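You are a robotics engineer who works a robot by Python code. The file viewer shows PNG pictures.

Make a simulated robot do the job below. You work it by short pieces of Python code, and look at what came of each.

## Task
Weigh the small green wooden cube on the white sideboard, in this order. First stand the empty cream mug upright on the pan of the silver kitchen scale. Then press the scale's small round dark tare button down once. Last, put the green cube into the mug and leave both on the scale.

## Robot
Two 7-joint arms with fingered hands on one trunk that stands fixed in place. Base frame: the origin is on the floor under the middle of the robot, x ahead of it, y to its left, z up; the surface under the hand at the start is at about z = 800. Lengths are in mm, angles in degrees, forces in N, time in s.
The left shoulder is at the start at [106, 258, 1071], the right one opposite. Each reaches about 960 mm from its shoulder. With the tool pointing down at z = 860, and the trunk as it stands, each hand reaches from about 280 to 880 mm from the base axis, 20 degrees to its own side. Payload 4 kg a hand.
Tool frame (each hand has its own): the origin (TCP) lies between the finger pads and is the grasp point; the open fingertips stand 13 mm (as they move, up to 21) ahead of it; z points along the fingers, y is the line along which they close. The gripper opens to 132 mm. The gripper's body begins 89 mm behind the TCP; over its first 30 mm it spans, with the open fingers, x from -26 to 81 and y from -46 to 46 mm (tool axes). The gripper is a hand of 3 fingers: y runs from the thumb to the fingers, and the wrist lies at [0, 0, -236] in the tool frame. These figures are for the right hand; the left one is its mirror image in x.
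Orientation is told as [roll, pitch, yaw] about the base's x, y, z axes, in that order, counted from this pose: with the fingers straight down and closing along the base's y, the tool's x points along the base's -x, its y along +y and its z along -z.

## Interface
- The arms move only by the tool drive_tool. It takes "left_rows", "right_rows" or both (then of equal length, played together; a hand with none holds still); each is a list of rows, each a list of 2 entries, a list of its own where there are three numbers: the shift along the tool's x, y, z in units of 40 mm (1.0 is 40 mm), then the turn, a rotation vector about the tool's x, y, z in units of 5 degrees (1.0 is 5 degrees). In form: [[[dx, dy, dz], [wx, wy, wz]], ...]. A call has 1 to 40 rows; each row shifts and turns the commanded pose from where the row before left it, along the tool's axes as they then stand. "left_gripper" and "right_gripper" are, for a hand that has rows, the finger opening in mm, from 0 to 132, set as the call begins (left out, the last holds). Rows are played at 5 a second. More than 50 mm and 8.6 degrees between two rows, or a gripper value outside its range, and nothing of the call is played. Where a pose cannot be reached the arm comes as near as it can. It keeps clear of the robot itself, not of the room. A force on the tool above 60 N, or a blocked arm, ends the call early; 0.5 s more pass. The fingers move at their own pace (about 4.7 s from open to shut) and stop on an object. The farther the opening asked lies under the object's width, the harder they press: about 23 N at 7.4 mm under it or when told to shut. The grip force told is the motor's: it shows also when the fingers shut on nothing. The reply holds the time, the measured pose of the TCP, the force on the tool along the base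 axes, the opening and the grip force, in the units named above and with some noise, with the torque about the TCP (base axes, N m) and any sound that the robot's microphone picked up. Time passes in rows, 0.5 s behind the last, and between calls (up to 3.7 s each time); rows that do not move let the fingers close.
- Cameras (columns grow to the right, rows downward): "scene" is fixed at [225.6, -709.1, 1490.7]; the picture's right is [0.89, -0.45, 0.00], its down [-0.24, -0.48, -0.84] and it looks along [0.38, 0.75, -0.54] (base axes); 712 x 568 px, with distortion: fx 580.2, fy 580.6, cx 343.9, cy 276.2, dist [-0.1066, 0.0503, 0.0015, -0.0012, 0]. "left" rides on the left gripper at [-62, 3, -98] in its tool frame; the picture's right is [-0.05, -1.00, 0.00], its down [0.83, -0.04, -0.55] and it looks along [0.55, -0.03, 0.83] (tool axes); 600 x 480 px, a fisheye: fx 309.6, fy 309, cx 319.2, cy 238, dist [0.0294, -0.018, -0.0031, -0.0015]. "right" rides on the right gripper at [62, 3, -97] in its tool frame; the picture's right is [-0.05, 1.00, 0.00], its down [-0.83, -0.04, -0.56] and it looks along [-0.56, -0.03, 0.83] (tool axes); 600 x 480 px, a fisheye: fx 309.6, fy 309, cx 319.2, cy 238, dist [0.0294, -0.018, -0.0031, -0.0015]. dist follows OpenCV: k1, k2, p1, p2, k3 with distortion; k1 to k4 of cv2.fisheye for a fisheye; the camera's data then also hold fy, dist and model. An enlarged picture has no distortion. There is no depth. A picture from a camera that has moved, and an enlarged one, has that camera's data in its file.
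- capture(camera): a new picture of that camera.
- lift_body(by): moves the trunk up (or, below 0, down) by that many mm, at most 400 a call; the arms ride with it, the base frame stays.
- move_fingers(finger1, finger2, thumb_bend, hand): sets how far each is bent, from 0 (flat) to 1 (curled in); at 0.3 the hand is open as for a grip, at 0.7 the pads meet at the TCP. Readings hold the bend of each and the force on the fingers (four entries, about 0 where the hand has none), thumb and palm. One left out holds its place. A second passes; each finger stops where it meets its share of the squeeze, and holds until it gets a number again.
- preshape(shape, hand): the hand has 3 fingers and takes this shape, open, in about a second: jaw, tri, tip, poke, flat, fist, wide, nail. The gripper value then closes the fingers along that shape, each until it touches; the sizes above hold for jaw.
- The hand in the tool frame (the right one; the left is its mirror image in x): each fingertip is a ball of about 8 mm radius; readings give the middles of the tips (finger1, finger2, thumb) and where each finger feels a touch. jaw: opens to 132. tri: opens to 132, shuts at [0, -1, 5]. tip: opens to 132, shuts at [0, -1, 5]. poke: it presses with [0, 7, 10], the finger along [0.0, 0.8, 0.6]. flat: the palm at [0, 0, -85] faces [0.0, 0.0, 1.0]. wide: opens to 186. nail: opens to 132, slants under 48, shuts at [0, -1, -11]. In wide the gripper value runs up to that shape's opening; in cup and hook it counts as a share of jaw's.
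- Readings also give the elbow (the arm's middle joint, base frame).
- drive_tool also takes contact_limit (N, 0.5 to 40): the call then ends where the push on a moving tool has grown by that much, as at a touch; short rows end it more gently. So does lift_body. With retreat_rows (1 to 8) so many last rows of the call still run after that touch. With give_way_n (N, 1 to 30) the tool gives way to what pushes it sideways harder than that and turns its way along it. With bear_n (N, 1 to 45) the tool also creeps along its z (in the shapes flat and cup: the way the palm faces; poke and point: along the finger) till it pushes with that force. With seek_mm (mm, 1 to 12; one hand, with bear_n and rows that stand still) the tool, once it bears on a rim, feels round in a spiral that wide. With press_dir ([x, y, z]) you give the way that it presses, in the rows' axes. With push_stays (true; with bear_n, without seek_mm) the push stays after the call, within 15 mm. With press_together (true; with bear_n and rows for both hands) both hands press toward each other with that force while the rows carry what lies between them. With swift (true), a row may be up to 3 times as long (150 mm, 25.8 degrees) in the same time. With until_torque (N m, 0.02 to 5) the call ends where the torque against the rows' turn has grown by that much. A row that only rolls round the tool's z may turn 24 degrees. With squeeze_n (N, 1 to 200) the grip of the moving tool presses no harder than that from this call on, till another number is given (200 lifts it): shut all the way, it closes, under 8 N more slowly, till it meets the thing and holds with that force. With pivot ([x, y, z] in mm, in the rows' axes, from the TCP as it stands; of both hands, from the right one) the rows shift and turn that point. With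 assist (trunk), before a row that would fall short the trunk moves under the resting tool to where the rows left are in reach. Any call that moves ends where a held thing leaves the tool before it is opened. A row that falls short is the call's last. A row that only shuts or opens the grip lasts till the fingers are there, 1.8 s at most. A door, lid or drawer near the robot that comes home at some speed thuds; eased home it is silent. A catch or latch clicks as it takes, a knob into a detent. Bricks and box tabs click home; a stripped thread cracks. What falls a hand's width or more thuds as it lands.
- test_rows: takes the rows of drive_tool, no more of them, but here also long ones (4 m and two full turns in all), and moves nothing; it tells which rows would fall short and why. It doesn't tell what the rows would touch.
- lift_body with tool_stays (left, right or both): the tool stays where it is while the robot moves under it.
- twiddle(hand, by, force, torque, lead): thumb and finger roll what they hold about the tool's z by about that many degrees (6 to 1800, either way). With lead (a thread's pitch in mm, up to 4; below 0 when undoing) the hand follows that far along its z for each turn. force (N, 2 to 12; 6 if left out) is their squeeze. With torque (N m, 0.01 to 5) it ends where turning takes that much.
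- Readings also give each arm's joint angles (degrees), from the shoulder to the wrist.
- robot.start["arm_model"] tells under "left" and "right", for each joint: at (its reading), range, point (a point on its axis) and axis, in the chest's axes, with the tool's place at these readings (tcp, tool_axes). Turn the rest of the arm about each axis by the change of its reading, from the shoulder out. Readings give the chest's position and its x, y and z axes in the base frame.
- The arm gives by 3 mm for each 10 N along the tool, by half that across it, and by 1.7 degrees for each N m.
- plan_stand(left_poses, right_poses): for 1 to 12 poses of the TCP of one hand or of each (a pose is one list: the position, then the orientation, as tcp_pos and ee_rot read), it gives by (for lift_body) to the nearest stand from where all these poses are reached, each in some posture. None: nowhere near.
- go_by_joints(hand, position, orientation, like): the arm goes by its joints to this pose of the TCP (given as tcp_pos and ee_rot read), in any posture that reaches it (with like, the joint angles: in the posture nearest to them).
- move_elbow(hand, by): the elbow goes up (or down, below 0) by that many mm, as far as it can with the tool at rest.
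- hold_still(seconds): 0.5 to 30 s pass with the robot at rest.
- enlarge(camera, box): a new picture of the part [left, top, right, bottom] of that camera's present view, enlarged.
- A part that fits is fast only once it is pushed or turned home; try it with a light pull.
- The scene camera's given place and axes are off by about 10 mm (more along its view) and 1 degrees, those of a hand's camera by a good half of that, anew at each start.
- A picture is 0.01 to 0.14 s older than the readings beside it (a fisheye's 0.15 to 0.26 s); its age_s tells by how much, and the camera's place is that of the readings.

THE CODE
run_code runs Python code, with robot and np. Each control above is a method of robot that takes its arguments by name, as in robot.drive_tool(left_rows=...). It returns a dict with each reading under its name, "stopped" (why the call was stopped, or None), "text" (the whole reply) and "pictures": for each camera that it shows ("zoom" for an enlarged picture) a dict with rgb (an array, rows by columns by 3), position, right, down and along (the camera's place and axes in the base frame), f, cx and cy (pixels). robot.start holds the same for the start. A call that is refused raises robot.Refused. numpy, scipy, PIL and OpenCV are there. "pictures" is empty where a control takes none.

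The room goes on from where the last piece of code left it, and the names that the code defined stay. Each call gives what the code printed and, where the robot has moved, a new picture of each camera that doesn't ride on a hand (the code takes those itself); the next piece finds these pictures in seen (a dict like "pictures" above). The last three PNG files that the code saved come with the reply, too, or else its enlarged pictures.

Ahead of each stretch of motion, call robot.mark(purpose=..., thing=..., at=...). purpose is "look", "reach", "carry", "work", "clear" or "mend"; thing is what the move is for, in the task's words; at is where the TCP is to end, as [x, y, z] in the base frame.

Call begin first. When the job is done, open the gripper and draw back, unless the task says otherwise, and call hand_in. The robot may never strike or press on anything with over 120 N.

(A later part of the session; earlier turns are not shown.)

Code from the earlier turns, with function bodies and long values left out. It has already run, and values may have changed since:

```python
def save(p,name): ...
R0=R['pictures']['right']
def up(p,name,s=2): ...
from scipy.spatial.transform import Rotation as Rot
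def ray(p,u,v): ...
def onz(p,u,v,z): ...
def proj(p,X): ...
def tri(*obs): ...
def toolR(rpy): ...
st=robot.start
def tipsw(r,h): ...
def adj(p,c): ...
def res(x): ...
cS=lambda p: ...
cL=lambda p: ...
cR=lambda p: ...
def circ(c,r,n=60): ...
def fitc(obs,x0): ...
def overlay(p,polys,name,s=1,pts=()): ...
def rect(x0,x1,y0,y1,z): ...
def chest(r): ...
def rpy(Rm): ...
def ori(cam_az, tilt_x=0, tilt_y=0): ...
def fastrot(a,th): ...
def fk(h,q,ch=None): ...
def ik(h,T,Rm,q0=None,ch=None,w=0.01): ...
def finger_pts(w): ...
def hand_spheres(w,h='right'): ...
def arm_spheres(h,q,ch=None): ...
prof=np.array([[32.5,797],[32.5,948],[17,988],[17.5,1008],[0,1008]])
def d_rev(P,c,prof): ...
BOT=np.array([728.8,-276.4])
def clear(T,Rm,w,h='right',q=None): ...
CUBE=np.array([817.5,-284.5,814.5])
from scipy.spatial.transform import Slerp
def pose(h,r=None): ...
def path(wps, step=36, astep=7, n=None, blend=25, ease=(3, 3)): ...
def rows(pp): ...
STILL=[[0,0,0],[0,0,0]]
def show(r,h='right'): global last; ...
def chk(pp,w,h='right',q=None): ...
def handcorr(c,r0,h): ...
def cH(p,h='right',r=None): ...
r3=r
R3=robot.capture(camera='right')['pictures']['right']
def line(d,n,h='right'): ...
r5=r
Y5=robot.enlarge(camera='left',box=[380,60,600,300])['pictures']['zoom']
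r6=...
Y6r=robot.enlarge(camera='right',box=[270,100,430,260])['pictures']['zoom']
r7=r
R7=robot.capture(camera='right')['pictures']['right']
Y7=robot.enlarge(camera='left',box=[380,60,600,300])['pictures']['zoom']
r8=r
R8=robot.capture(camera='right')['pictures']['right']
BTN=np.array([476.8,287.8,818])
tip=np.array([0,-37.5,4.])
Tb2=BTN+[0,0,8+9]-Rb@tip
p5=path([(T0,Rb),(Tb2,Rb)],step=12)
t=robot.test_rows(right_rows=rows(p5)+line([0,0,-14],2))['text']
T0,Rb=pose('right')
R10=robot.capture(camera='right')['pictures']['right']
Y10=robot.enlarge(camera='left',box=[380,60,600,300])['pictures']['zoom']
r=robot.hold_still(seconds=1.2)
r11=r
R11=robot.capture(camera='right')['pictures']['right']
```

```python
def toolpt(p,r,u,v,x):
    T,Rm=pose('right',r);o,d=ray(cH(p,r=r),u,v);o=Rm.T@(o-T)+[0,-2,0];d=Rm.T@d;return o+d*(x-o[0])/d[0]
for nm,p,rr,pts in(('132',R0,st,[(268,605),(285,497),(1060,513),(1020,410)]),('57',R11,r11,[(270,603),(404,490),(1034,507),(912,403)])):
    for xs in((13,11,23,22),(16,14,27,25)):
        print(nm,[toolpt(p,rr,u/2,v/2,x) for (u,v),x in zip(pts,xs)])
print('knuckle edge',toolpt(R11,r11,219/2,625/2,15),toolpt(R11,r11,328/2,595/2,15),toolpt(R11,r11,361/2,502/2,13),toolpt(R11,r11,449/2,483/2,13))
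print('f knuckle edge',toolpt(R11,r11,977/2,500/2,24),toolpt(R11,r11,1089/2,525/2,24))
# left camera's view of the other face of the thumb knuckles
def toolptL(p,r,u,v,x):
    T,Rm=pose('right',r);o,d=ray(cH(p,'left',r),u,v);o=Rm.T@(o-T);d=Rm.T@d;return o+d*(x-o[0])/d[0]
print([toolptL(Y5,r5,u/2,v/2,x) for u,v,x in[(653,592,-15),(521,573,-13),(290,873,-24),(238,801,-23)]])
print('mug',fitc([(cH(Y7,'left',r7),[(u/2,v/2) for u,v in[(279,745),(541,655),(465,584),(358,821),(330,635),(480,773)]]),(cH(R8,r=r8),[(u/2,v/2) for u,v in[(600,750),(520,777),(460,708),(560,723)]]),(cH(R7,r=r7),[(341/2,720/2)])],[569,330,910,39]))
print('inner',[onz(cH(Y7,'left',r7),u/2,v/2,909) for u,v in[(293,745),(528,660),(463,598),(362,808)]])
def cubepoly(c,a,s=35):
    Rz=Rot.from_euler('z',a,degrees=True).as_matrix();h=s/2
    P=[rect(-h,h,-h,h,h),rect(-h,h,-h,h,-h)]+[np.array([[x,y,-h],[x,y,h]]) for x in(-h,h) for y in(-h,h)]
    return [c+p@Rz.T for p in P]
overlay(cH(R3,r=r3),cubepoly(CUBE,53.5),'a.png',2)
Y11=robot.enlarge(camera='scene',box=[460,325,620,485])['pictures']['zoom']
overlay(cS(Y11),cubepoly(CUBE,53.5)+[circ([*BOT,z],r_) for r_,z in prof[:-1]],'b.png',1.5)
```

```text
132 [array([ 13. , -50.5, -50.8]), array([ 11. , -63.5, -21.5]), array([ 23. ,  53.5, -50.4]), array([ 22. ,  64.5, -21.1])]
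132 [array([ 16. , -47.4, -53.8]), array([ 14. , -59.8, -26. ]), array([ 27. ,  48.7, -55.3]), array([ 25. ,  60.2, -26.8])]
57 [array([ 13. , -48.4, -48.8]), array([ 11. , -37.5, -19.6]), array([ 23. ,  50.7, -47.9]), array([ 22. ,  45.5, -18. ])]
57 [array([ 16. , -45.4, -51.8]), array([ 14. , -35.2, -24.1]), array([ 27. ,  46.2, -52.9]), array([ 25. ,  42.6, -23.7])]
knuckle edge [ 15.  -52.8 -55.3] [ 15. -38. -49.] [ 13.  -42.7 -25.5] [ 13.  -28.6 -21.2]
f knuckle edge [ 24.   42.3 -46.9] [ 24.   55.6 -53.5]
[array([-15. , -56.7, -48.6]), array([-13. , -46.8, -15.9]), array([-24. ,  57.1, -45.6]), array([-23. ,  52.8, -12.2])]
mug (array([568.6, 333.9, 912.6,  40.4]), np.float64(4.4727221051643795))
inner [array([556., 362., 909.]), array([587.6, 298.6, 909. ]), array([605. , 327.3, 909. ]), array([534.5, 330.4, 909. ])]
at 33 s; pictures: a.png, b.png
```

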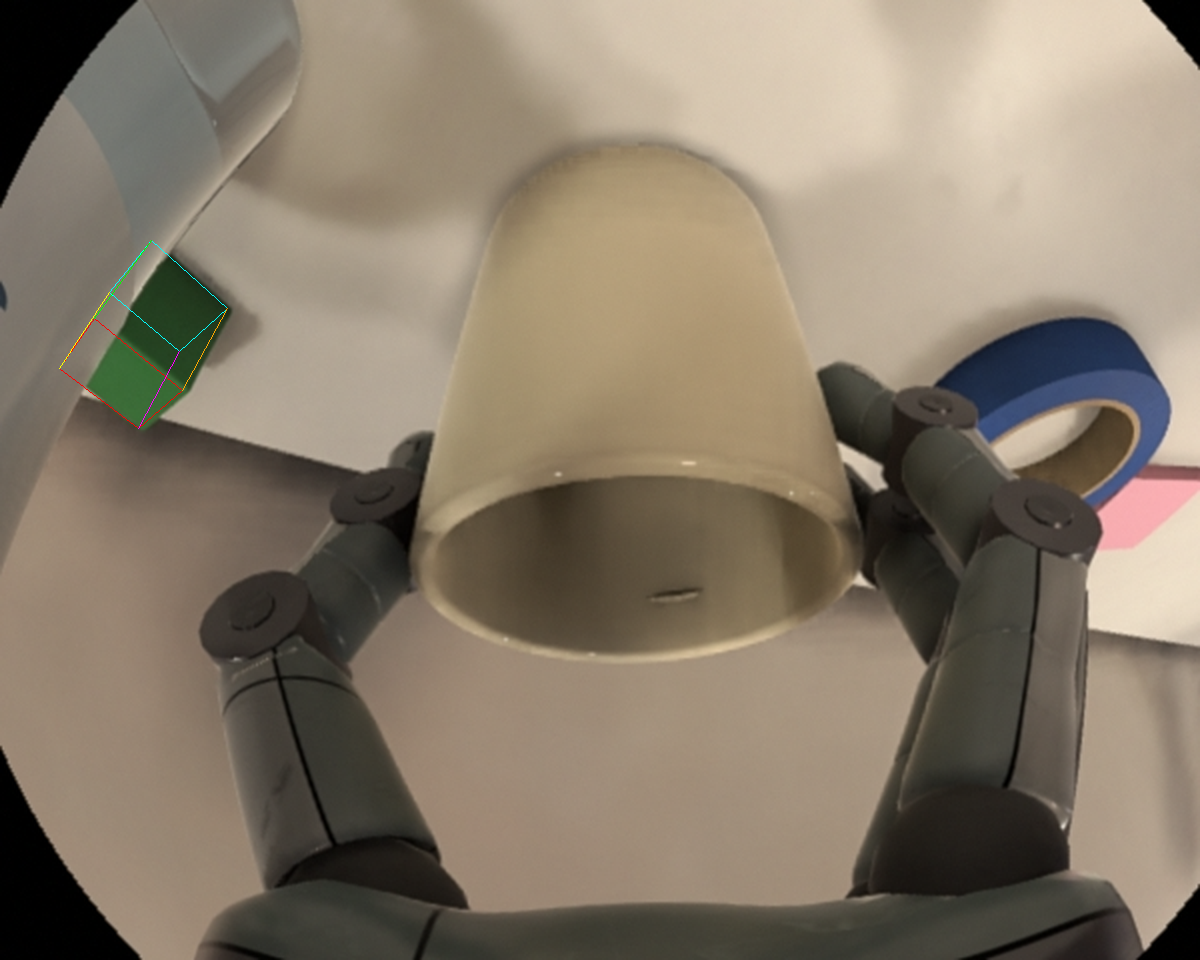

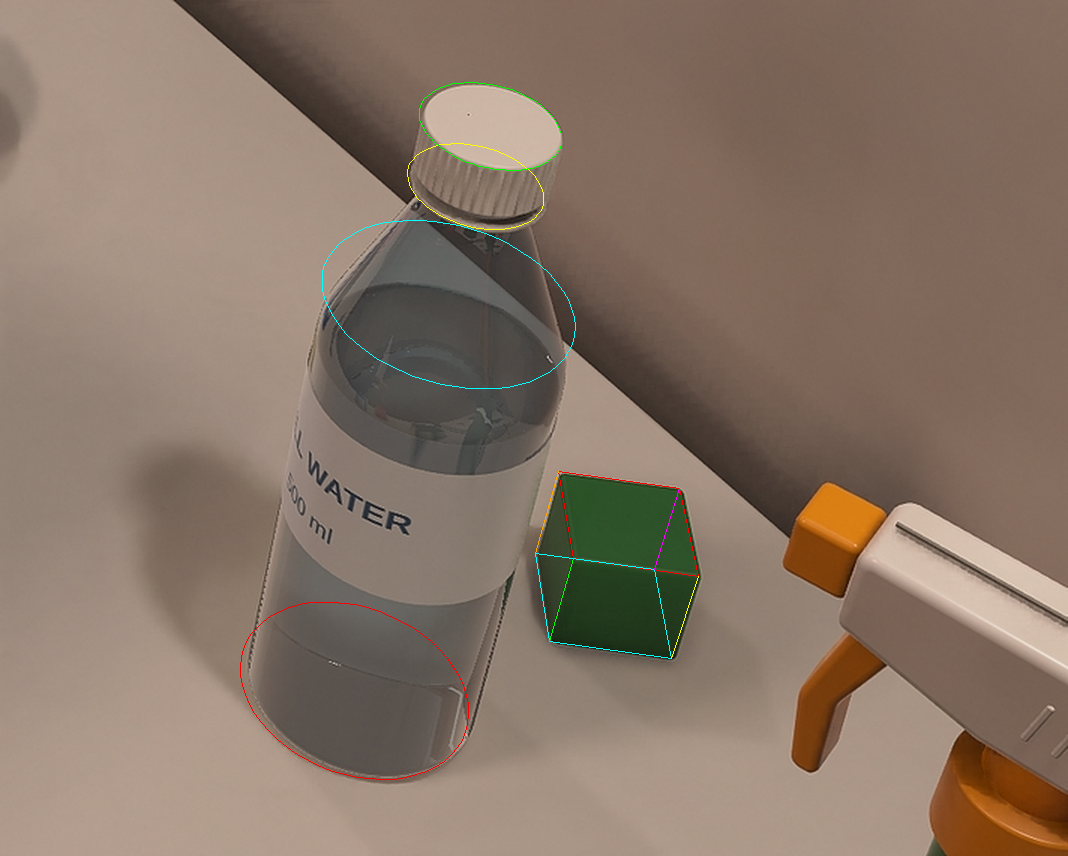

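```python
prof=np.array([[32,797],[32,930],[17,983],[17.5,1008],[0,1008]]);BOT=np.array([729.5,-276.7])
def finger_pts(w):
    f=lambda a:np.interp(w,[35,57,70,132],a)
    return np.array([33,f([49,53,56,56]),f([37,45,51,67]),w/2+8.5]),np.array([-89,-46,-16.5,4.5])
_hs={}
def hand_spheres(w,h='right'):
    if (w,h) in _hs: return _hs[w,h]
    y,z=finger_pts(w);S=[];lab=[]
    for x,sg in((12,1),(-12,1),(0,-1)):
        for i in range(3):
            for t in np.linspace(0,1,6): S.append([x,sg*(y[i]*(1-t)+y[i+1]*t),z[i]*(1-t)+z[i+1]*t,[11,9,8][i]+(0.7 if sg<0 else 0)]);lab.append('finger' if sg>0 else 'thumb')
        for i in (1,2):
            for dx in(-5,5): S.append([x+dx,sg*y[i],z[i],11.5 if i==1 else 9.5]);lab.append('knuckle%d'%(i*sg))
    for zz in(-108,-120):
        for yy in(-22,0,22): S.append([0,yy,zz,27]);lab.append('palm')
    S.append([-24,0,-120,20]);lab.append('box')
    for zz in(-140,-160,-180): S.append([0,0,zz,33]);lab.append('neck')
    S+=[[0,0,-205,42],[0,0,-236,54],[42,2,-105,12],[66,3,-104,23]];lab+=['wrist','wrist','camarm','cam']
    S=np.array(S,float);_hs[w,h]=(S,lab);return S,lab
res_=[]
for az in(138,143.5,149):
  for tx in(4,8,12,16):
    for ty in(6,9,12,15,18):
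        Rm=ori(az,tx,ty);hz=12-26*np.sin(np.radians(ty))
        T=CUBE+[0,0,hz]-Rm@[0,0,4.5];q,e=ik('right',T,Rm,[112,18,-104,50,88,-88,-23])
        c=clear(T,Rm,54,q=q);d=round(np.linalg.norm(T-Rm[:,2]*236-[105.5,-257,1072]))
        if d<716: res_.append((min(c['bottle'][0],c['wall'][0]+3),az,tx,ty,d,c['bottle'],c['wall'],c['table'],round(np.degrees(np.arctan2(Rm[1,1],Rm[0,1])),1)))
for a in sorted(res_,reverse=True)[:14]:print(a)
```

```text
(15, 149, 12, 18, 713, (15, 'arm'), (16, 'knuckle1'), (0, 'finger'), np.float64(55.1))
(14, 149, 12, 15, 705, (14, 'palm'), (17, 'knuckle1'), (3, 'finger'), np.float64(55.8))
(14, 143.5, 12, 15, 712, (14, 'arm'), (13, 'knuckle1'), (3, 'finger'), np.float64(50.3))
(13, 138, 8, 9, 713, (14, 'arm'), (10, 'knuckle1'), (10, 'finger'), np.float64(46.7))
(12, 149, 16, 18, 700, (12, 'palm'), (18, 'knuckle1'), (0, 'finger'), np.float64(53.9))
(12, 143.5, 12, 12, 704, (12, 'palm'), (14, 'knuckle1'), (6, 'finger'), np.float64(51.0))
(11, 143.5, 16, 18, 710, (11, 'knuckle-1'), (13, 'knuckle1'), (0, 'finger'), np.float64(48.4))
(11, 143.5, 16, 15, 701, (11, 'palm'), (15, 'knuckle1'), (3, 'finger'), np.float64(49.3))
(11, 143.5, 8, 9, 708, (11, 'cam'), (14, 'knuckle1'), (10, 'finger'), np.float64(52.2))
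(11, 138, 12, 12, 711, (11, 'knuckle-1'), (10, 'knuckle1'), (6, 'finger'), np.float64(45.5))
(11, 138, 8, 6, 704, (11, 'palm'), (12, 'knuckle1'), (13, 'finger'), np.float64(47.2))
(10, 149, 12, 12, 697, (10, 'cam'), (19, 'knuckle1'), (6, 'finger'), np.float64(56.5))
(9, 149, 8, 12, 711, (9, 'cam'), (16, 'knuckle1'), (7, 'finger'), np.float64(57.3))
(9, 138, 12, 9, 701, (9, 'palm'), (12, 'knuckle1'), (10, 'finger'), np.float64(46.1))
at 33 s; pictures: none, as the robot has not moved
```

```python
Rc=ori(145,11,12);Tc=CUBE+[0,0,6]-Rc@[0,-0.5,4.5]
prec=Tc-Rc[:,2]*42
T0,Rb=pose('right')
mid=Slerp([0,1],Rot.from_matrix([Rb,Rc]))
p6=path([(T0,Rb),(np.array([462,205,895.]),mid(0.12).as_matrix()),(np.array([790,-140,900.]),Rc),(prec+[-2,25,18],Rc),(prec,Rc)],step=36,blend=22,ease=(3,6))
q=chk(p6,56)
for T,Rm in p6[-9:]+[(Tc-Rc[:,2]*20,Rc),(Tc,Rc)]:
    q,e=ik('right',T,Rm,q);print(T,clear(T,Rm,54,q=q),round(np.linalg.norm(T-Rm[:,2]*236-[105.5,-257,1072])))
for j1,j3 in((95,-70),(100,-85),(110,-100),(115,-110),(120,-125),(125,-140)):
    q,e=ik('right',Tc,Rc,[j1,18,j3,50,88,-88,-23]);print(q,fk('right',q)[2][3],clear(Tc,Rc,54,q=q)['bottle'],(d_rev(arm_spheres('right',q)[:,:3],BOT,prof)-arm_spheres('right',q)[:,3]).min().round())
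MUG2=np.array([570.3,330.5,910]);mprof=np.array([[39,815],[39,910],[0,910.]])
S,lab=hand_spheres(57)
print('mug',min((d_rev(T+S[:,:3]@Rm.T,MUG2[:2],mprof)-S[:,3]).min() for T,Rm in p6))
print(robot.test_rows(right_rows=rows(p6)+rows([(prec,Rc),(Tc,Rc)]))['text'])
```

```text
25 rows {'bottle': (4, 'knuckle-1', [814.0, -249.0, 877.0]), 'wall': (16, 'knuckle1', [816.0, -269.0, 867.0]), 'spray': (108, 'knuckle-1', [816.0, -271.0, 865.0]), 'table': (39, 'finger', [445.0, 306.0, 852.0])} [ 114.5   14.9 -107.6   47.5   91.3  -90.4  -22.5]
[ 766.4 -115.6  899.5] {'bottle': (86, 'knuckle-2'), 'wall': (71, 'knuckle1'), 'spray': (208, 'arm'), 'table': (81, 'finger')} 678
[ 787.  -144.2  898.4] {'bottle': (64, 'knuckle-2'), 'wall': (46, 'knuckle1'), 'spray': (207, 'arm'), 'table': (80, 'finger')} 697
[ 798.3 -177.3  894. ] {'bottle': (39, 'thumb'), 'wall': (34, 'knuckle1'), 'spray': (189, 'arm'), 'table': (75, 'finger')} 702
[ 805.2 -207.   889.2] {'bottle': (18, 'knuckle-1'), 'wall': (27, 'knuckle1'), 'spray': (165, 'knuckle-1'), 'table': (70, 'finger')} 703
[ 810.4 -231.1  884. ] {'bottle': (7, 'knuckle-1'), 'wall': (22, 'knuckle1'), 'spray': (143, 'knuckle-1'), 'table': (65, 'finger')} 704
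[ 813.6 -249.3  877.3] {'bottle': (4, 'knuckle-1'), 'wall': (19, 'knuckle1'), 'spray': (128, 'knuckle-1'), 'table': (58, 'finger')} 705
[ 815.2 -261.6  870.8] {'bottle': (7, 'knuckle-1'), 'wall': (17, 'knuckle1'), 'spray': (117, 'knuckle-1'), 'table': (52, 'finger')} 705
[ 816.  -268.8  866.5] {'bottle': (9, 'knuckle-1'), 'wall': (16, 'knuckle1'), 'spray': (111, 'knuckle-1'), 'table': (48, 'finger')} 705
[ 816.2 -271.2  865. ] {'bottle': (10, 'knuckle-1'), 'wall': (16, 'knuckle1'), 'spray': (109, 'knuckle-1'), 'table': (46, 'finger')} 705
[ 817.  -277.3  843.9] {'bottle': (13, 'knuckle-1'), 'wall': (15, 'knuckle1'), 'spray': (103, 'knuckle-1'), 'table': (25, 'finger')} 705
[ 817.6 -282.9  824.7] {'bottle': (13, 'palm'), 'wall': (15, 'knuckle1'), 'spray': (99, 'knuckle-1'), 'table': (6, 'finger')} 706
[102.2  16.1 -86.3  46.1  70.2 -94.9 -24.4] [ 439.6 -321.  1046.8] (7, 'arm') 7.0
[105.4  16.4 -94.1  46.6  77.2 -92.2 -23.4] [ 440.  -322.9 1061.5] (10, 'arm') 10.0
[ 109.2   16.1 -103.1   47.    85.3  -89.   -22.8] [ 440.3 -321.6 1078.4] (13, 'palm') 15.0
[ 111.4   15.5 -108.6   47.    90.3  -86.9  -22.7] [ 440.5 -319.  1088.8] (13, 'palm') 18.0
[ 114.4   14.3 -116.2   46.9   97.2  -84.1  -22.9] [ 440.6 -313.2 1102.3] (13, 'palm') 23.0
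[ 116.9   12.6 -123.3   46.6  104.   -81.4  -23.6] [ 440.5 -305.4 1114. ] (13, 'palm') 27.0
mug 51.4641025450326
every row is in reach
right fingertips at the last pose, as now bent (base frame): [[831.0, -248.0, 805.0], [851.0, -261.0, 810.0], [797.0, -313.0, 824.0]]
at 33 s; pictures: scene
```

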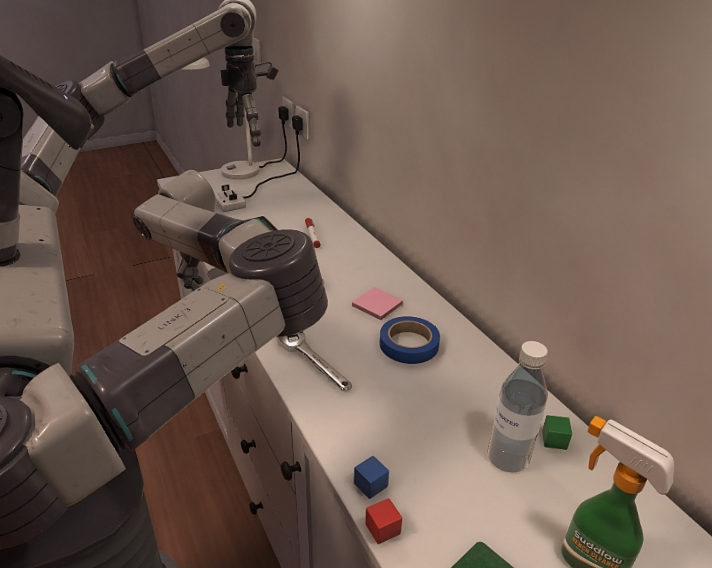

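```python
prec=np.array([818.5,-275,880.])
Rm1=ori(165,11,14);Rm2=ori(153,10,13)
mid=Slerp([0,1],Rot.from_matrix([Rb,Rm1]))
p6=path([(T0,Rb),(np.array([465,205,900.]),mid(0.15).as_matrix()),(np.array([802,-140,960.]),Rm1),(np.array([820,-250,945.]),Rm2),(prec,Rc)],step=36,blend=20,ease=(3,8))
q=chk(p6,56)
for T,Rm in p6[-12:]+[((prec+Tc)/2,Rc),(Tc,Rc)]:
    q,e=ik('right',T,Rm,q);c=clear(T,Rm,54,q=q);print(T,c['bottle'],c['wall'],round(np.linalg.norm(T-Rm[:,2]*236-[105.5,-257,1072])),q[5].round())
print('mug',min((d_rev(T+S[:,:3]@Rm.T,MUG2[:2],mprof)-S[:,3]).min() for T,Rm in p6))
print(robot.test_rows(right_rows=rows(p6)+rows([(prec,Rc),(Tc,Rc)]))['text'])
```

```text
27 rows {'bottle': (14, 'knuckle-1', [819.0, -274.0, 882.0]), 'wall': (14, 'knuckle1', [819.0, -272.0, 888.0]), 'spray': (106, 'knuckle-1', [819.0, -274.0, 882.0]), 'table': (39, 'finger', [445.0, 306.0, 852.0])} [ 115.1   14.4 -106.6   45.7   90.9  -91.7  -24. ]
[751.1 -87.9 950.9] (116, 'thumb') (107, 'knuckle2') 655 -94.0
[ 776.  -113.6  955.3] (97, 'thumb') (78, 'knuckle2') 678 -95.0
[ 797.7 -142.   958. ] (80, 'knuckle-1') (52, 'knuckle1') 697 -97.0
[ 807.8 -176.3  955. ] (55, 'knuckle-1') (38, 'knuckle1') 704 -97.0
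[ 813.1 -208.1  950.6] (37, 'knuckle-1') (29, 'knuckle1') 707 -97.0
[ 817.3 -235.2  944.3] (29, 'knuckle-1') (22, 'knuckle1') 711 -96.0
[ 819.2 -253.3  929.6] (27, 'knuckle-2') (17, 'knuckle1') 711 -96.0
[ 819.2 -262.3  912.3] (22, 'knuckle-2') (16, 'knuckle1') 710 -94.0
[ 818.9 -268.   898.2] (19, 'knuckle-1') (15, 'knuckle1') 709 -93.0
[ 818.7 -271.9  888.1] (16, 'knuckle-1') (14, 'knuckle1') 708 -93.0
[ 818.5 -274.2  882. ] (14, 'knuckle-1') (14, 'knuckle1') 708 -92.0
[ 818.5 -275.   880. ] (14, 'knuckle-1') (14, 'knuckle1') 708 -92.0
[ 818.1 -278.9  852.4] (15, 'knuckle-1') (14, 'knuckle1') 706 -90.0
[ 817.6 -282.9  824.7] (13, 'palm') (15, 'knuckle1') 706 -87.0
mug 51.4641025450326
every row is in reach
right fingertips at the last pose, as now bent (base frame): [[831.0, -247.0, 805.0], [851.0, -261.0, 810.0], [797.0, -313.0, 824.0]]
at 33 s; pictures: scene
```

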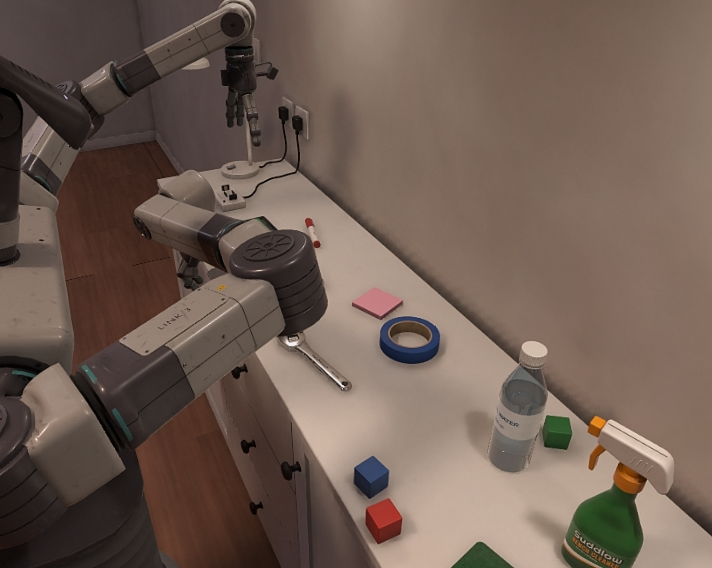

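```python
Rm3=ori(155,10,13)
p6=path([pose('right'),(np.array([465,205,900.]),mid(0.15).as_matrix()),(np.array([795,-135,958.]),Rm1),(np.array([816,-232,946.]),Rm3)],step=36,blend=24,ease=(3,4))
chk(p6,56)
robot.mark(purpose='reach',thing='green cube',at=[float(a) for a in Tc])
r=robot.drive_tool(right_rows=rows(p6),right_gripper=54);show(r);r12=r
R12=robot.capture(camera='right')['pictures']['right']
overlay(cH(R12),cubepoly(CUBE,53.5)+[circ([*BOT,z],r_) for r_,z in prof[:2]],'a.png',2,pts=tipsw(r,'right'))
Y12=robot.enlarge(camera='scene',box=[420,200,712,490])['pictures']['zoom']
overlay(cS(Y12),[],'b.png',1.5,pts=tipsw(r,'right'))
Y12l=robot.enlarge(camera='left',box=[500,0,600,140])['pictures']['zoom'];save(Y12l,'c.png')
```

```text
23 rows {'bottle': (29, 'knuckle-1', [815.0, -228.0, 946.0]), 'wall': (23, 'knuckle1', [816.0, -232.0, 946.0]), 'spray': (143, 'knuckle-1', [816.0, -232.0, 946.0]), 'table': (39, 'finger', [445.0, 306.0, 852.0])} [ 119.9   10.3 -104.7   44.1   92.3  -96.4  -32.5]
t 38.7 stopped None
  tcp_pos [818.8, -231.7, 940.9]
  ee_rot [-13.0, -9.9, -24.8]
  force [-0.4, -0.6, 0.0]
  moment [0.0, 0.03, -0.01]
  gripper_width 54.6
  finger_force 0.1
  finger forces [0.1, 0.0, 0.1, 0.0, 0.0, 0.0]
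  fingertips [[12.0, 34.6, 5.1], [-12.7, 35.1, 4.8], [0.3, -36.2, 4.6]]
  joint angles [120.5, 11.9, -104.7, 47.3, 92.4, -96.3, -31.2]
  elbow [438.5, -300.9, 1144.0]
  chest [72.9, 2.5, 1081.7]
  > right joints allow a turn about the tool's z of: [200.0, -140.0]
at 39 s; pictures: scene, a.png, b.png, c.png
```

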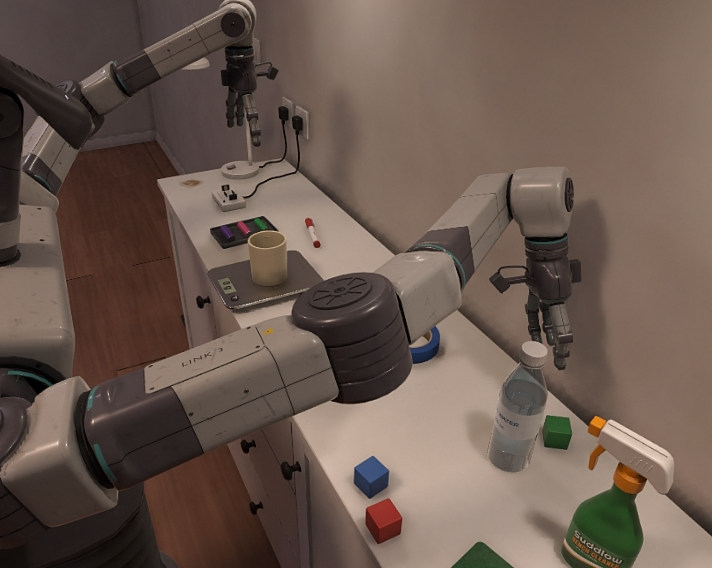

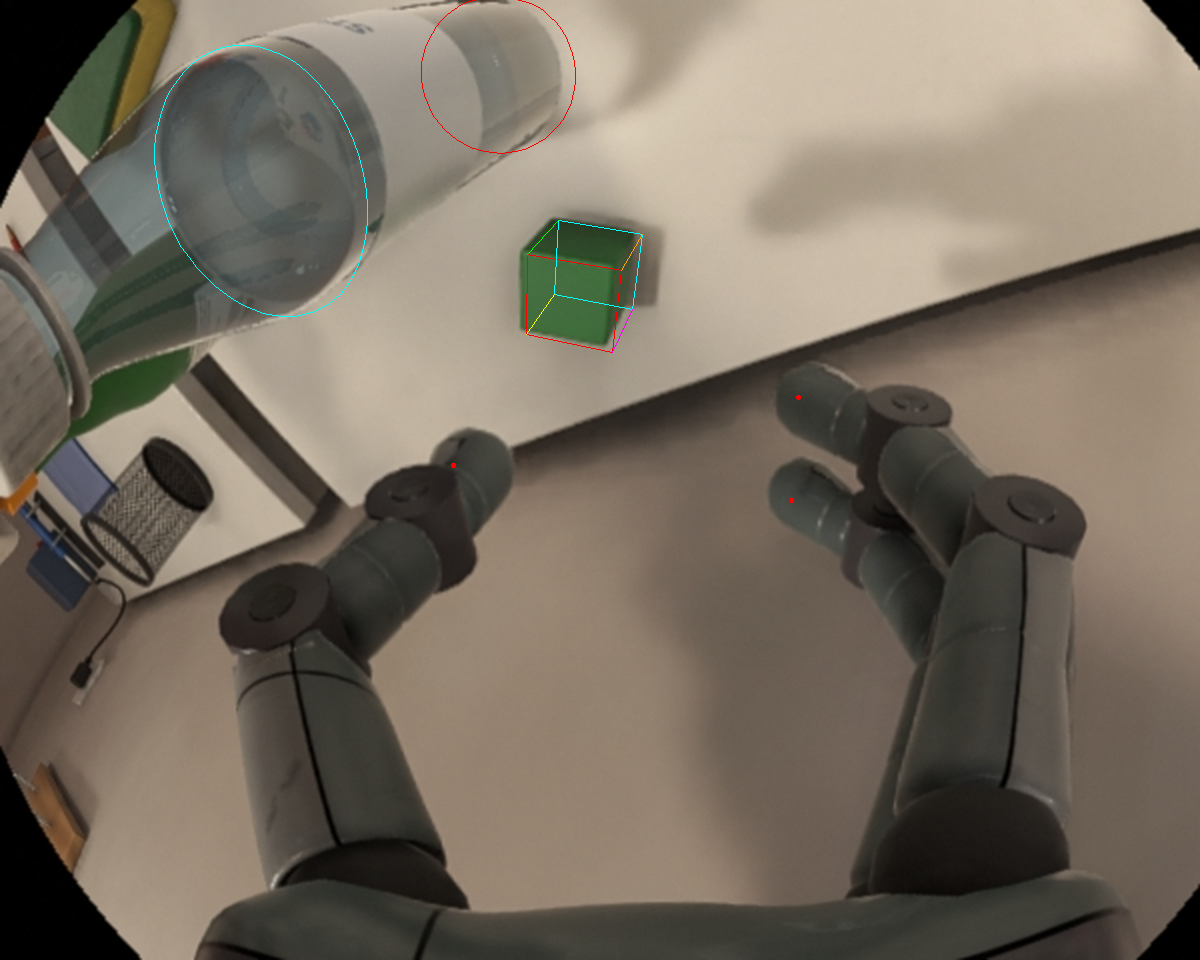

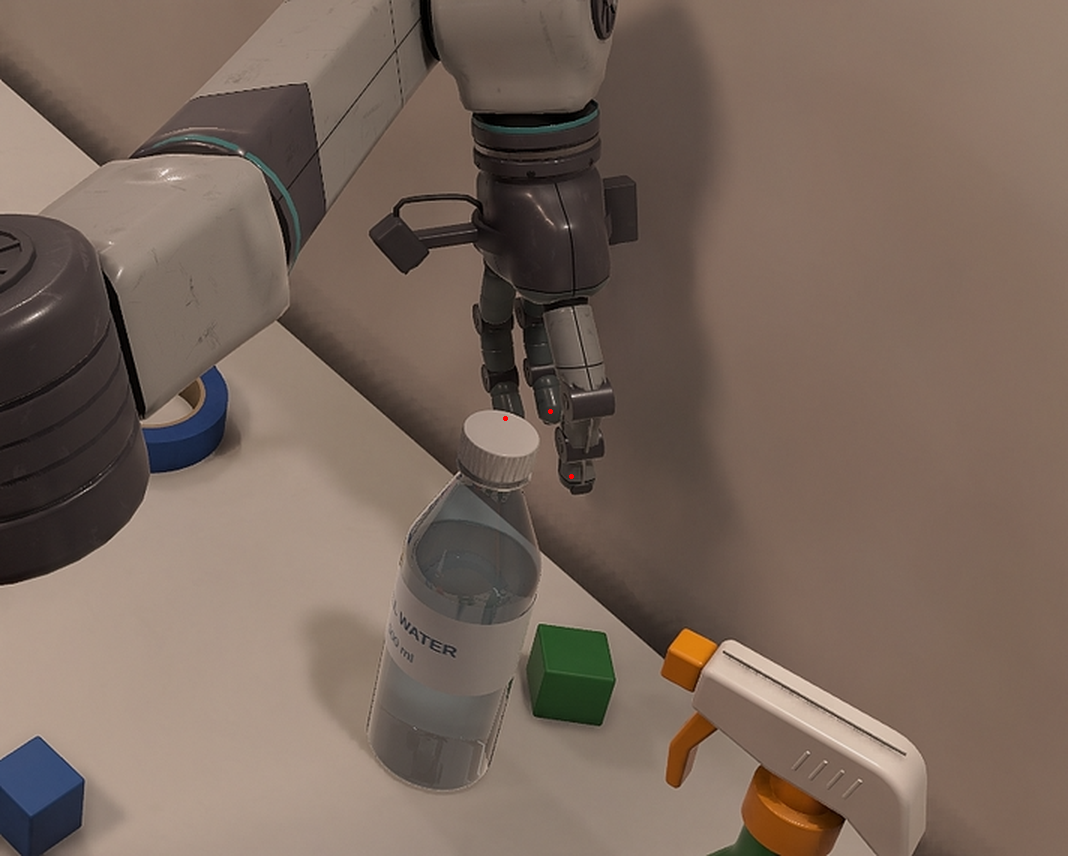

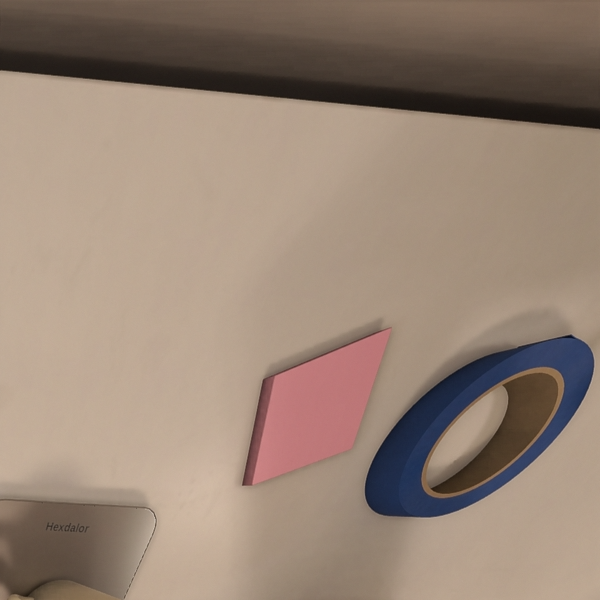

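```python
Y12m=robot.enlarge(camera='scene',box=[205,215,335,320])['pictures']['zoom']
prec=np.array([817.5,-280,866.])
p7=path([pose('right'),(np.array([819.5,-264,915.]),ori(150,10.5,12.5)),(prec,Rc)],step=18,blend=12,ease=(2,3));chk(p7,55)
r=robot.drive_tool(right_rows=rows(p7)+[STILL]);show(r);r13=r
R13=robot.capture(camera='right')['pictures']['right']
overlay(cH(R13),cubepoly(CUBE,53.5)+[circ([*BOT,z],r_) for r_,z in prof[:2]],'a.png',2,pts=tipsw(r,'right'))
Y13=robot.enlarge(camera='scene',box=[440,230,680,470])['pictures']['zoom']
overlay(cS(Y13),[],'b.png',1.5,pts=tipsw(r,'right'))
Y13r=robot.enlarge(camera='right',box=[200,100,440,300])['pictures']['zoom'];overlay(cH(Y13r),cubepoly(CUBE,53.5),'c.png',2,pts=tipsw(r,'right'))
```

```text
8 rows {'bottle': (15, 'knuckle-1', [818.0, -277.0, 876.0]), 'wall': (15, 'knuckle1', [818.0, -273.0, 888.0]), 'spray': (101, 'knuckle-1', [817.0, -280.0, 866.0]), 'table': (47, 'finger', [817.0, -280.0, 866.0])} [ 114.3   15.4 -107.1   47.    90.7  -90.5  -23.4]
t 40.8 stopped None
  tcp_pos [816.0, -280.3, 866.2]
  ee_rot [-12.2, -10.8, -34.9]
  force [-0.6, 0.3, 0.4]
  moment [0.05, -0.01, -0.02]
  gripper_width 54.6
  finger_force 0.1
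  finger forces [0.1, 0.0, 0.0, 0.0, 0.1, 0.1]
  fingertips [[12.0, 34.6, 5.1], [-12.7, 35.1, 4.8], [0.3, -36.2, 4.6]]
  joint angles [115.4, 17.9, -106.9, 51.7, 90.6, -91.0, -21.3]
  elbow [435.8, -333.4, 1112.7]
  chest [72.9, 2.4, 1081.8]
  > right joints allow a turn about the tool's z of: [190.0, -150.0]
at 41 s; pictures: scene, a.png, b.png, c.png
```

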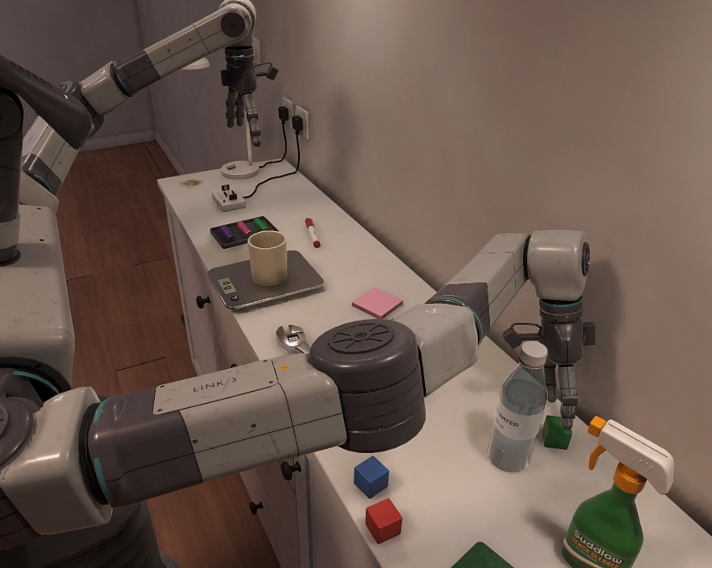

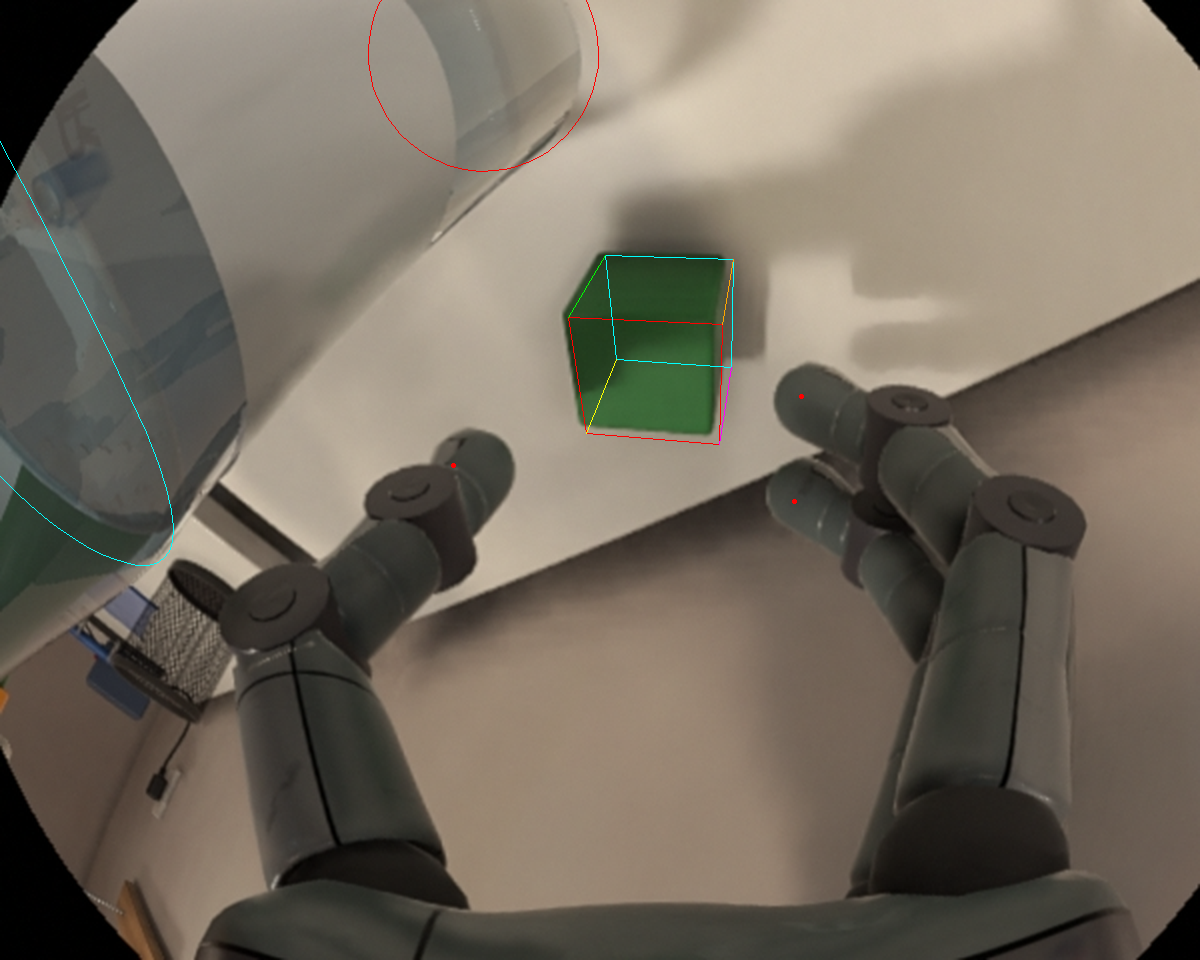

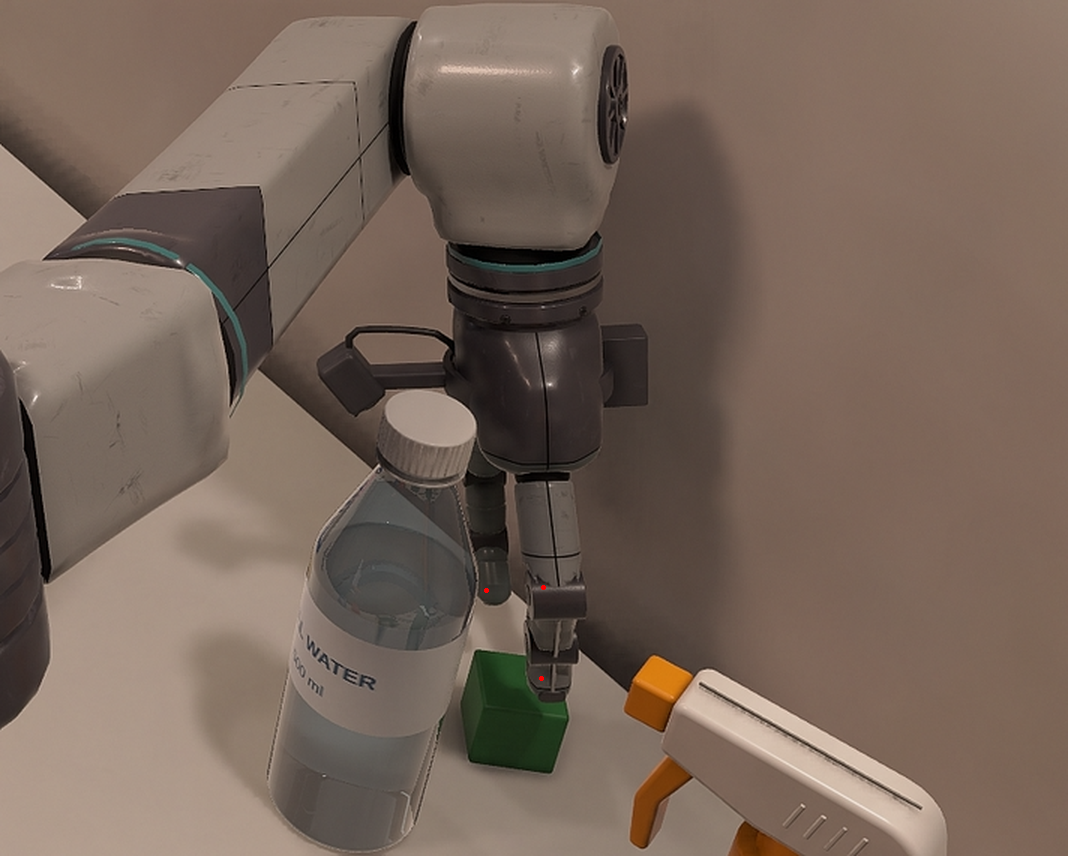

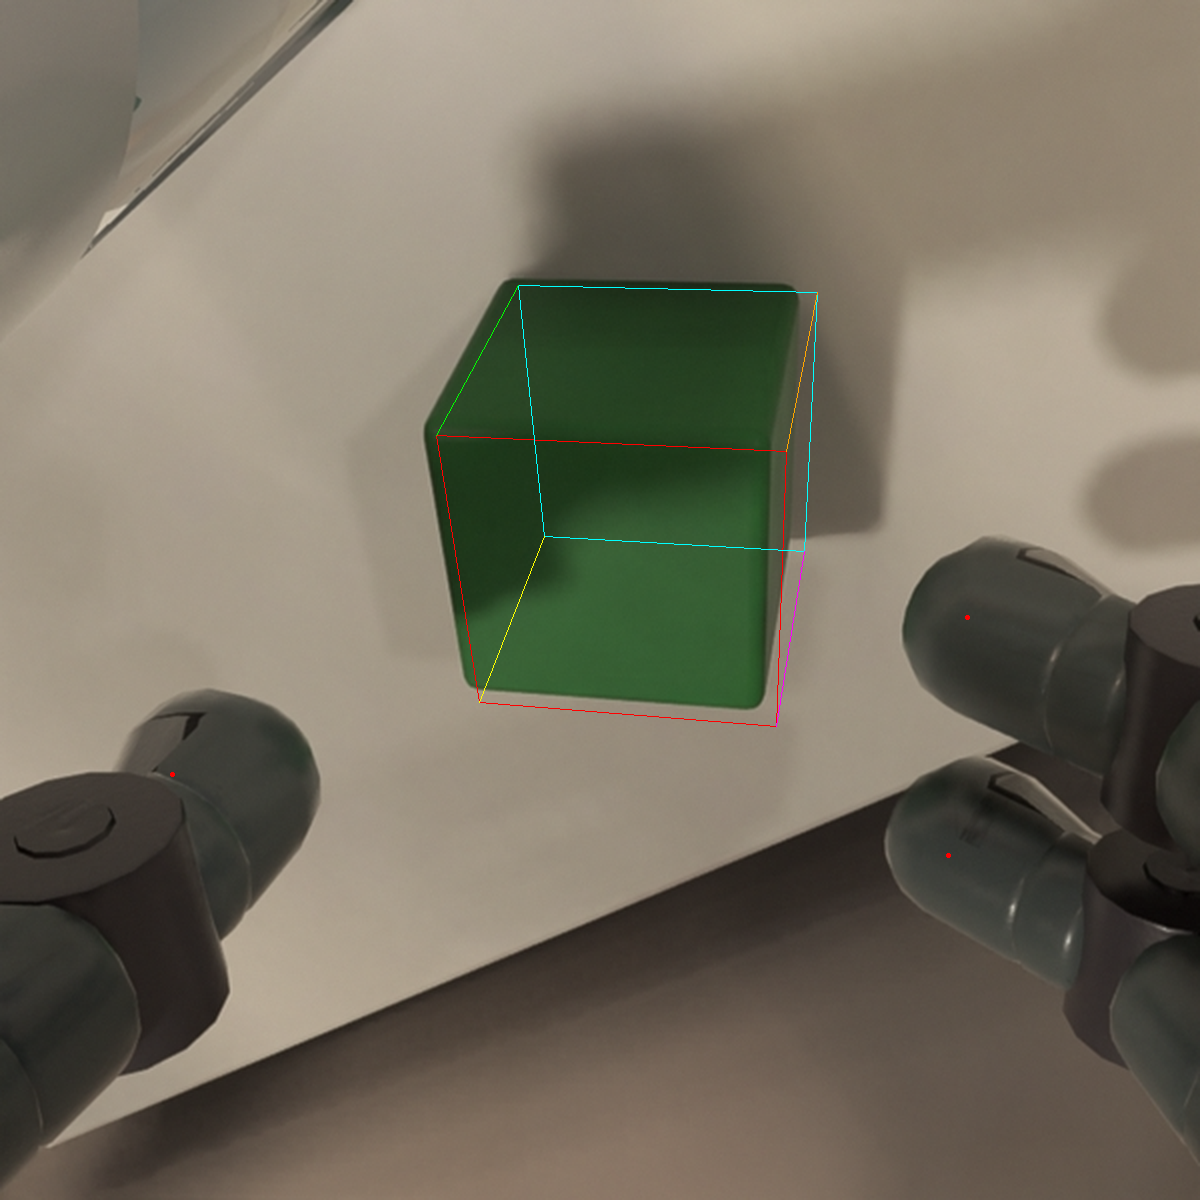

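```python
CUBE2=np.array([813.9,-286.4,814.5])
T0,Rc0=pose('right')
Tc=CUBE2+[0,0,5]-Rc0@[0,-0.5,4.5]
robot.mark(purpose='reach',thing='green cube',at=[float(a) for a in Tc])
p8=path([(T0,Rc0),(Tc+[0,1,16],Rc0),(Tc,Rc0)],step=5,blend=5,ease=(0,1))
r=robot.drive_tool(right_rows=rows(p8),contact_limit=3);show(r);r14=r;print(Tc)
Y14r=robot.enlarge(camera='right',box=[200,130,440,330])['pictures']['zoom'];overlay(cH(Y14r),cubepoly(CUBE2,53.5),'a.png',1.5,pts=tipsw(r,'right'))
Y14=robot.enlarge(camera='scene',box=[480,330,630,480])['pictures']['zoom']
overlay(cS(Y14),[],'b.png',1.5,pts=tipsw(r,'right'))
```

```text
t 43.2 stopped None
  tcp_pos [814.0, -283.5, 823.5]
  ee_rot [-12.1, -10.9, -34.9]
  force [1.0, -0.6, 1.4]
  moment [0.06, -0.03, -0.03]
  gripper_width 54.6
  finger_force 0.2
  finger forces [1.4, 0.0, 0.1, 0.0, 0.1, 0.1]
  fingertips [[12.0, 34.6, 5.1], [-12.7, 35.1, 4.8], [0.3, -36.2, 4.6]]
  joint angles [111.9, 19.0, -106.9, 53.2, 88.5, -87.9, -19.9]
  elbow [435.0, -339.1, 1092.3]
  chest [72.6, 2.3, 1081.9]
  > right_touch: [[16.1, 34.9, 14.4], -, -]
  > right joints allow a turn about the tool's z of: [190.0, -150.0]
[ 814.1 -284.8  823.7]
at 43 s; pictures: scene, a.png, b.png
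```

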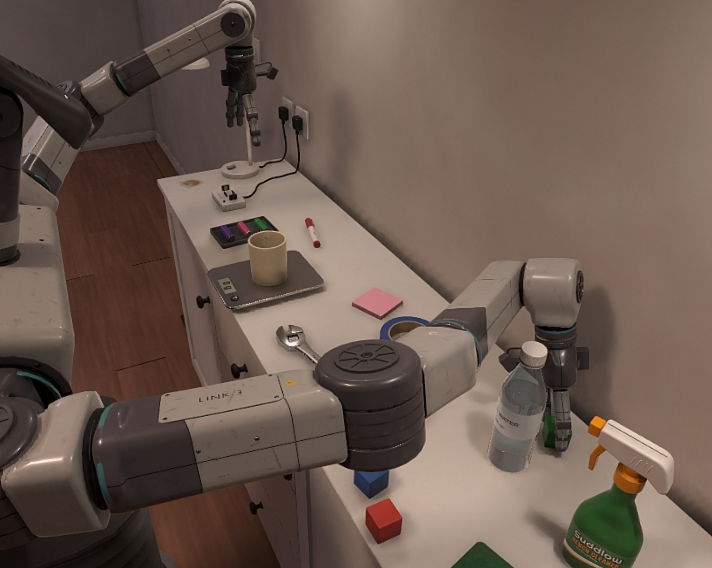

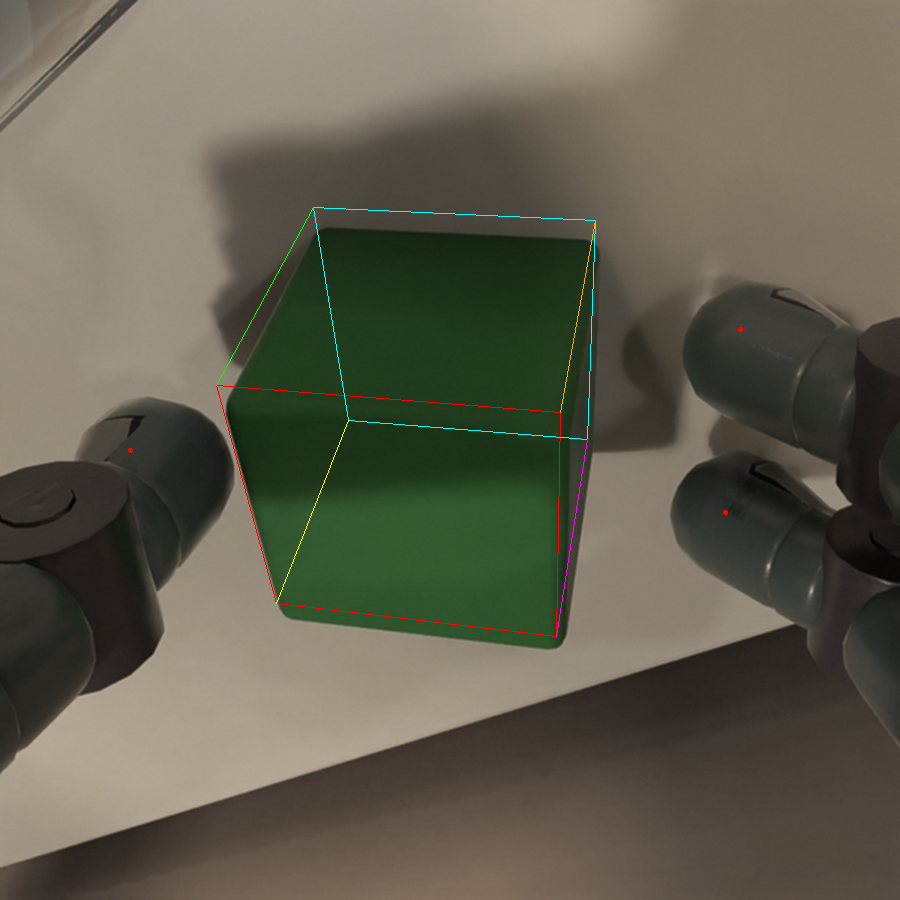

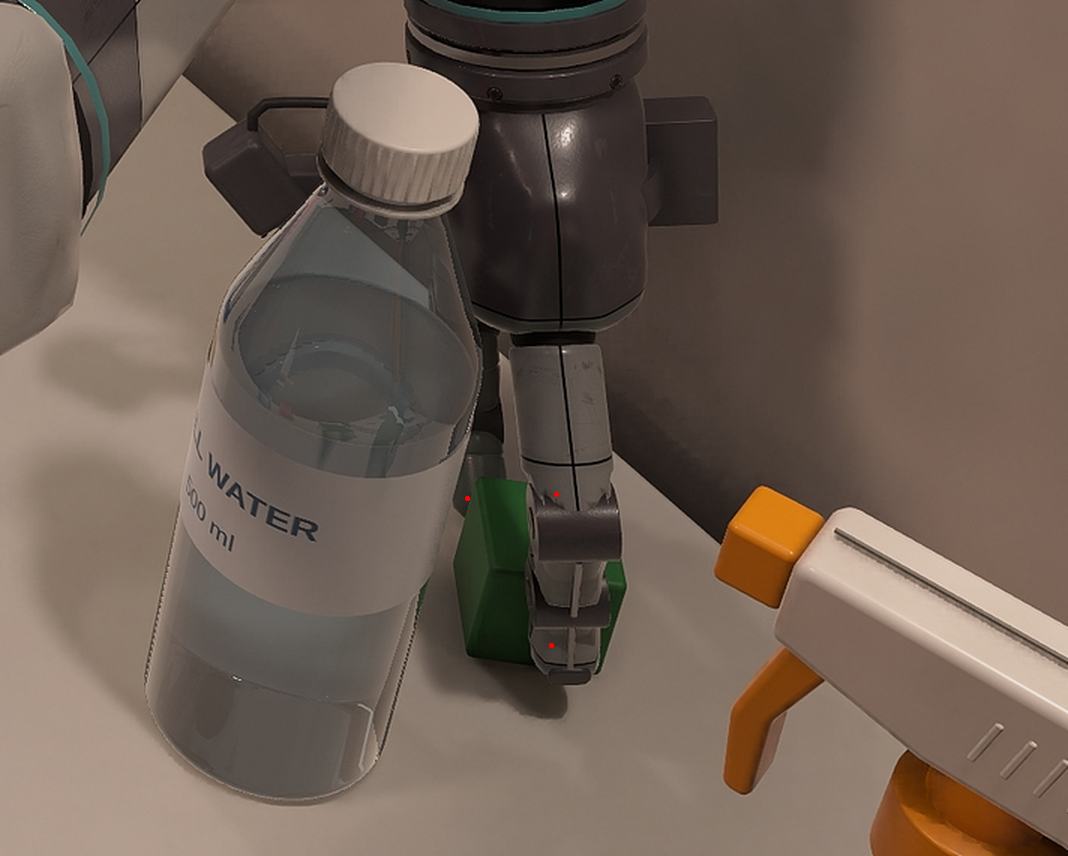

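```python
r=robot.drive_tool(right_rows=line([0,0,3],1)+[STILL]*4,right_gripper=26,squeeze_n=10);show(r);r15=r
CUBE2=np.array([814.5,-285.8,817.3])
Y15r=robot.enlarge(camera='right',box=[200,130,440,330])['pictures']['zoom'];overlay(cH(Y15r),cubepoly(CUBE2,53.5),'a.png',1.5,pts=tipsw(r,'right'))
Y15=robot.enlarge(camera='scene',box=[480,330,630,480])['pictures']['zoom']
overlay(cS(Y15),[],'b.png',1.5,pts=tipsw(r,'right'))
overlay(cS(Y12m),[circ(MUG2,39),circ(MUG2,35.3)],'c.png',1.5)
```

```text
t 44.6 stopped None
  tcp_pos [813.7, -284.4, 826.8]
  ee_rot [-12.2, -10.8, -34.9]
  force [-0.3, -0.6, 0.5]
  moment [0.04, 0.0, 0.03]
  gripper_width 34.9
  finger_force 9.7
  finger forces [4.4, 3.9, 0.1, 0.0, 8.3, 0.1]
  fingertips [[12.0, 24.9, 4.9], [-12.5, 24.8, 5.6], [-0.2, -24.9, 4.2]]
  joint angles [112.0, 18.7, -106.8, 52.7, 88.5, -88.1, -20.2]
  elbow [437.7, -339.4, 1091.8]
  chest [72.8, 2.3, 1081.9]
  > right_touch: [[12.3, 18.5, 6.2], [-10.9, 19.1, 6.1], [-0.4, -18.2, 2.8]]
  > right joints allow a turn about the tool's z of: [190.0, -150.0]
at 45 s; pictures: scene, a.png, b.png, c.png
```

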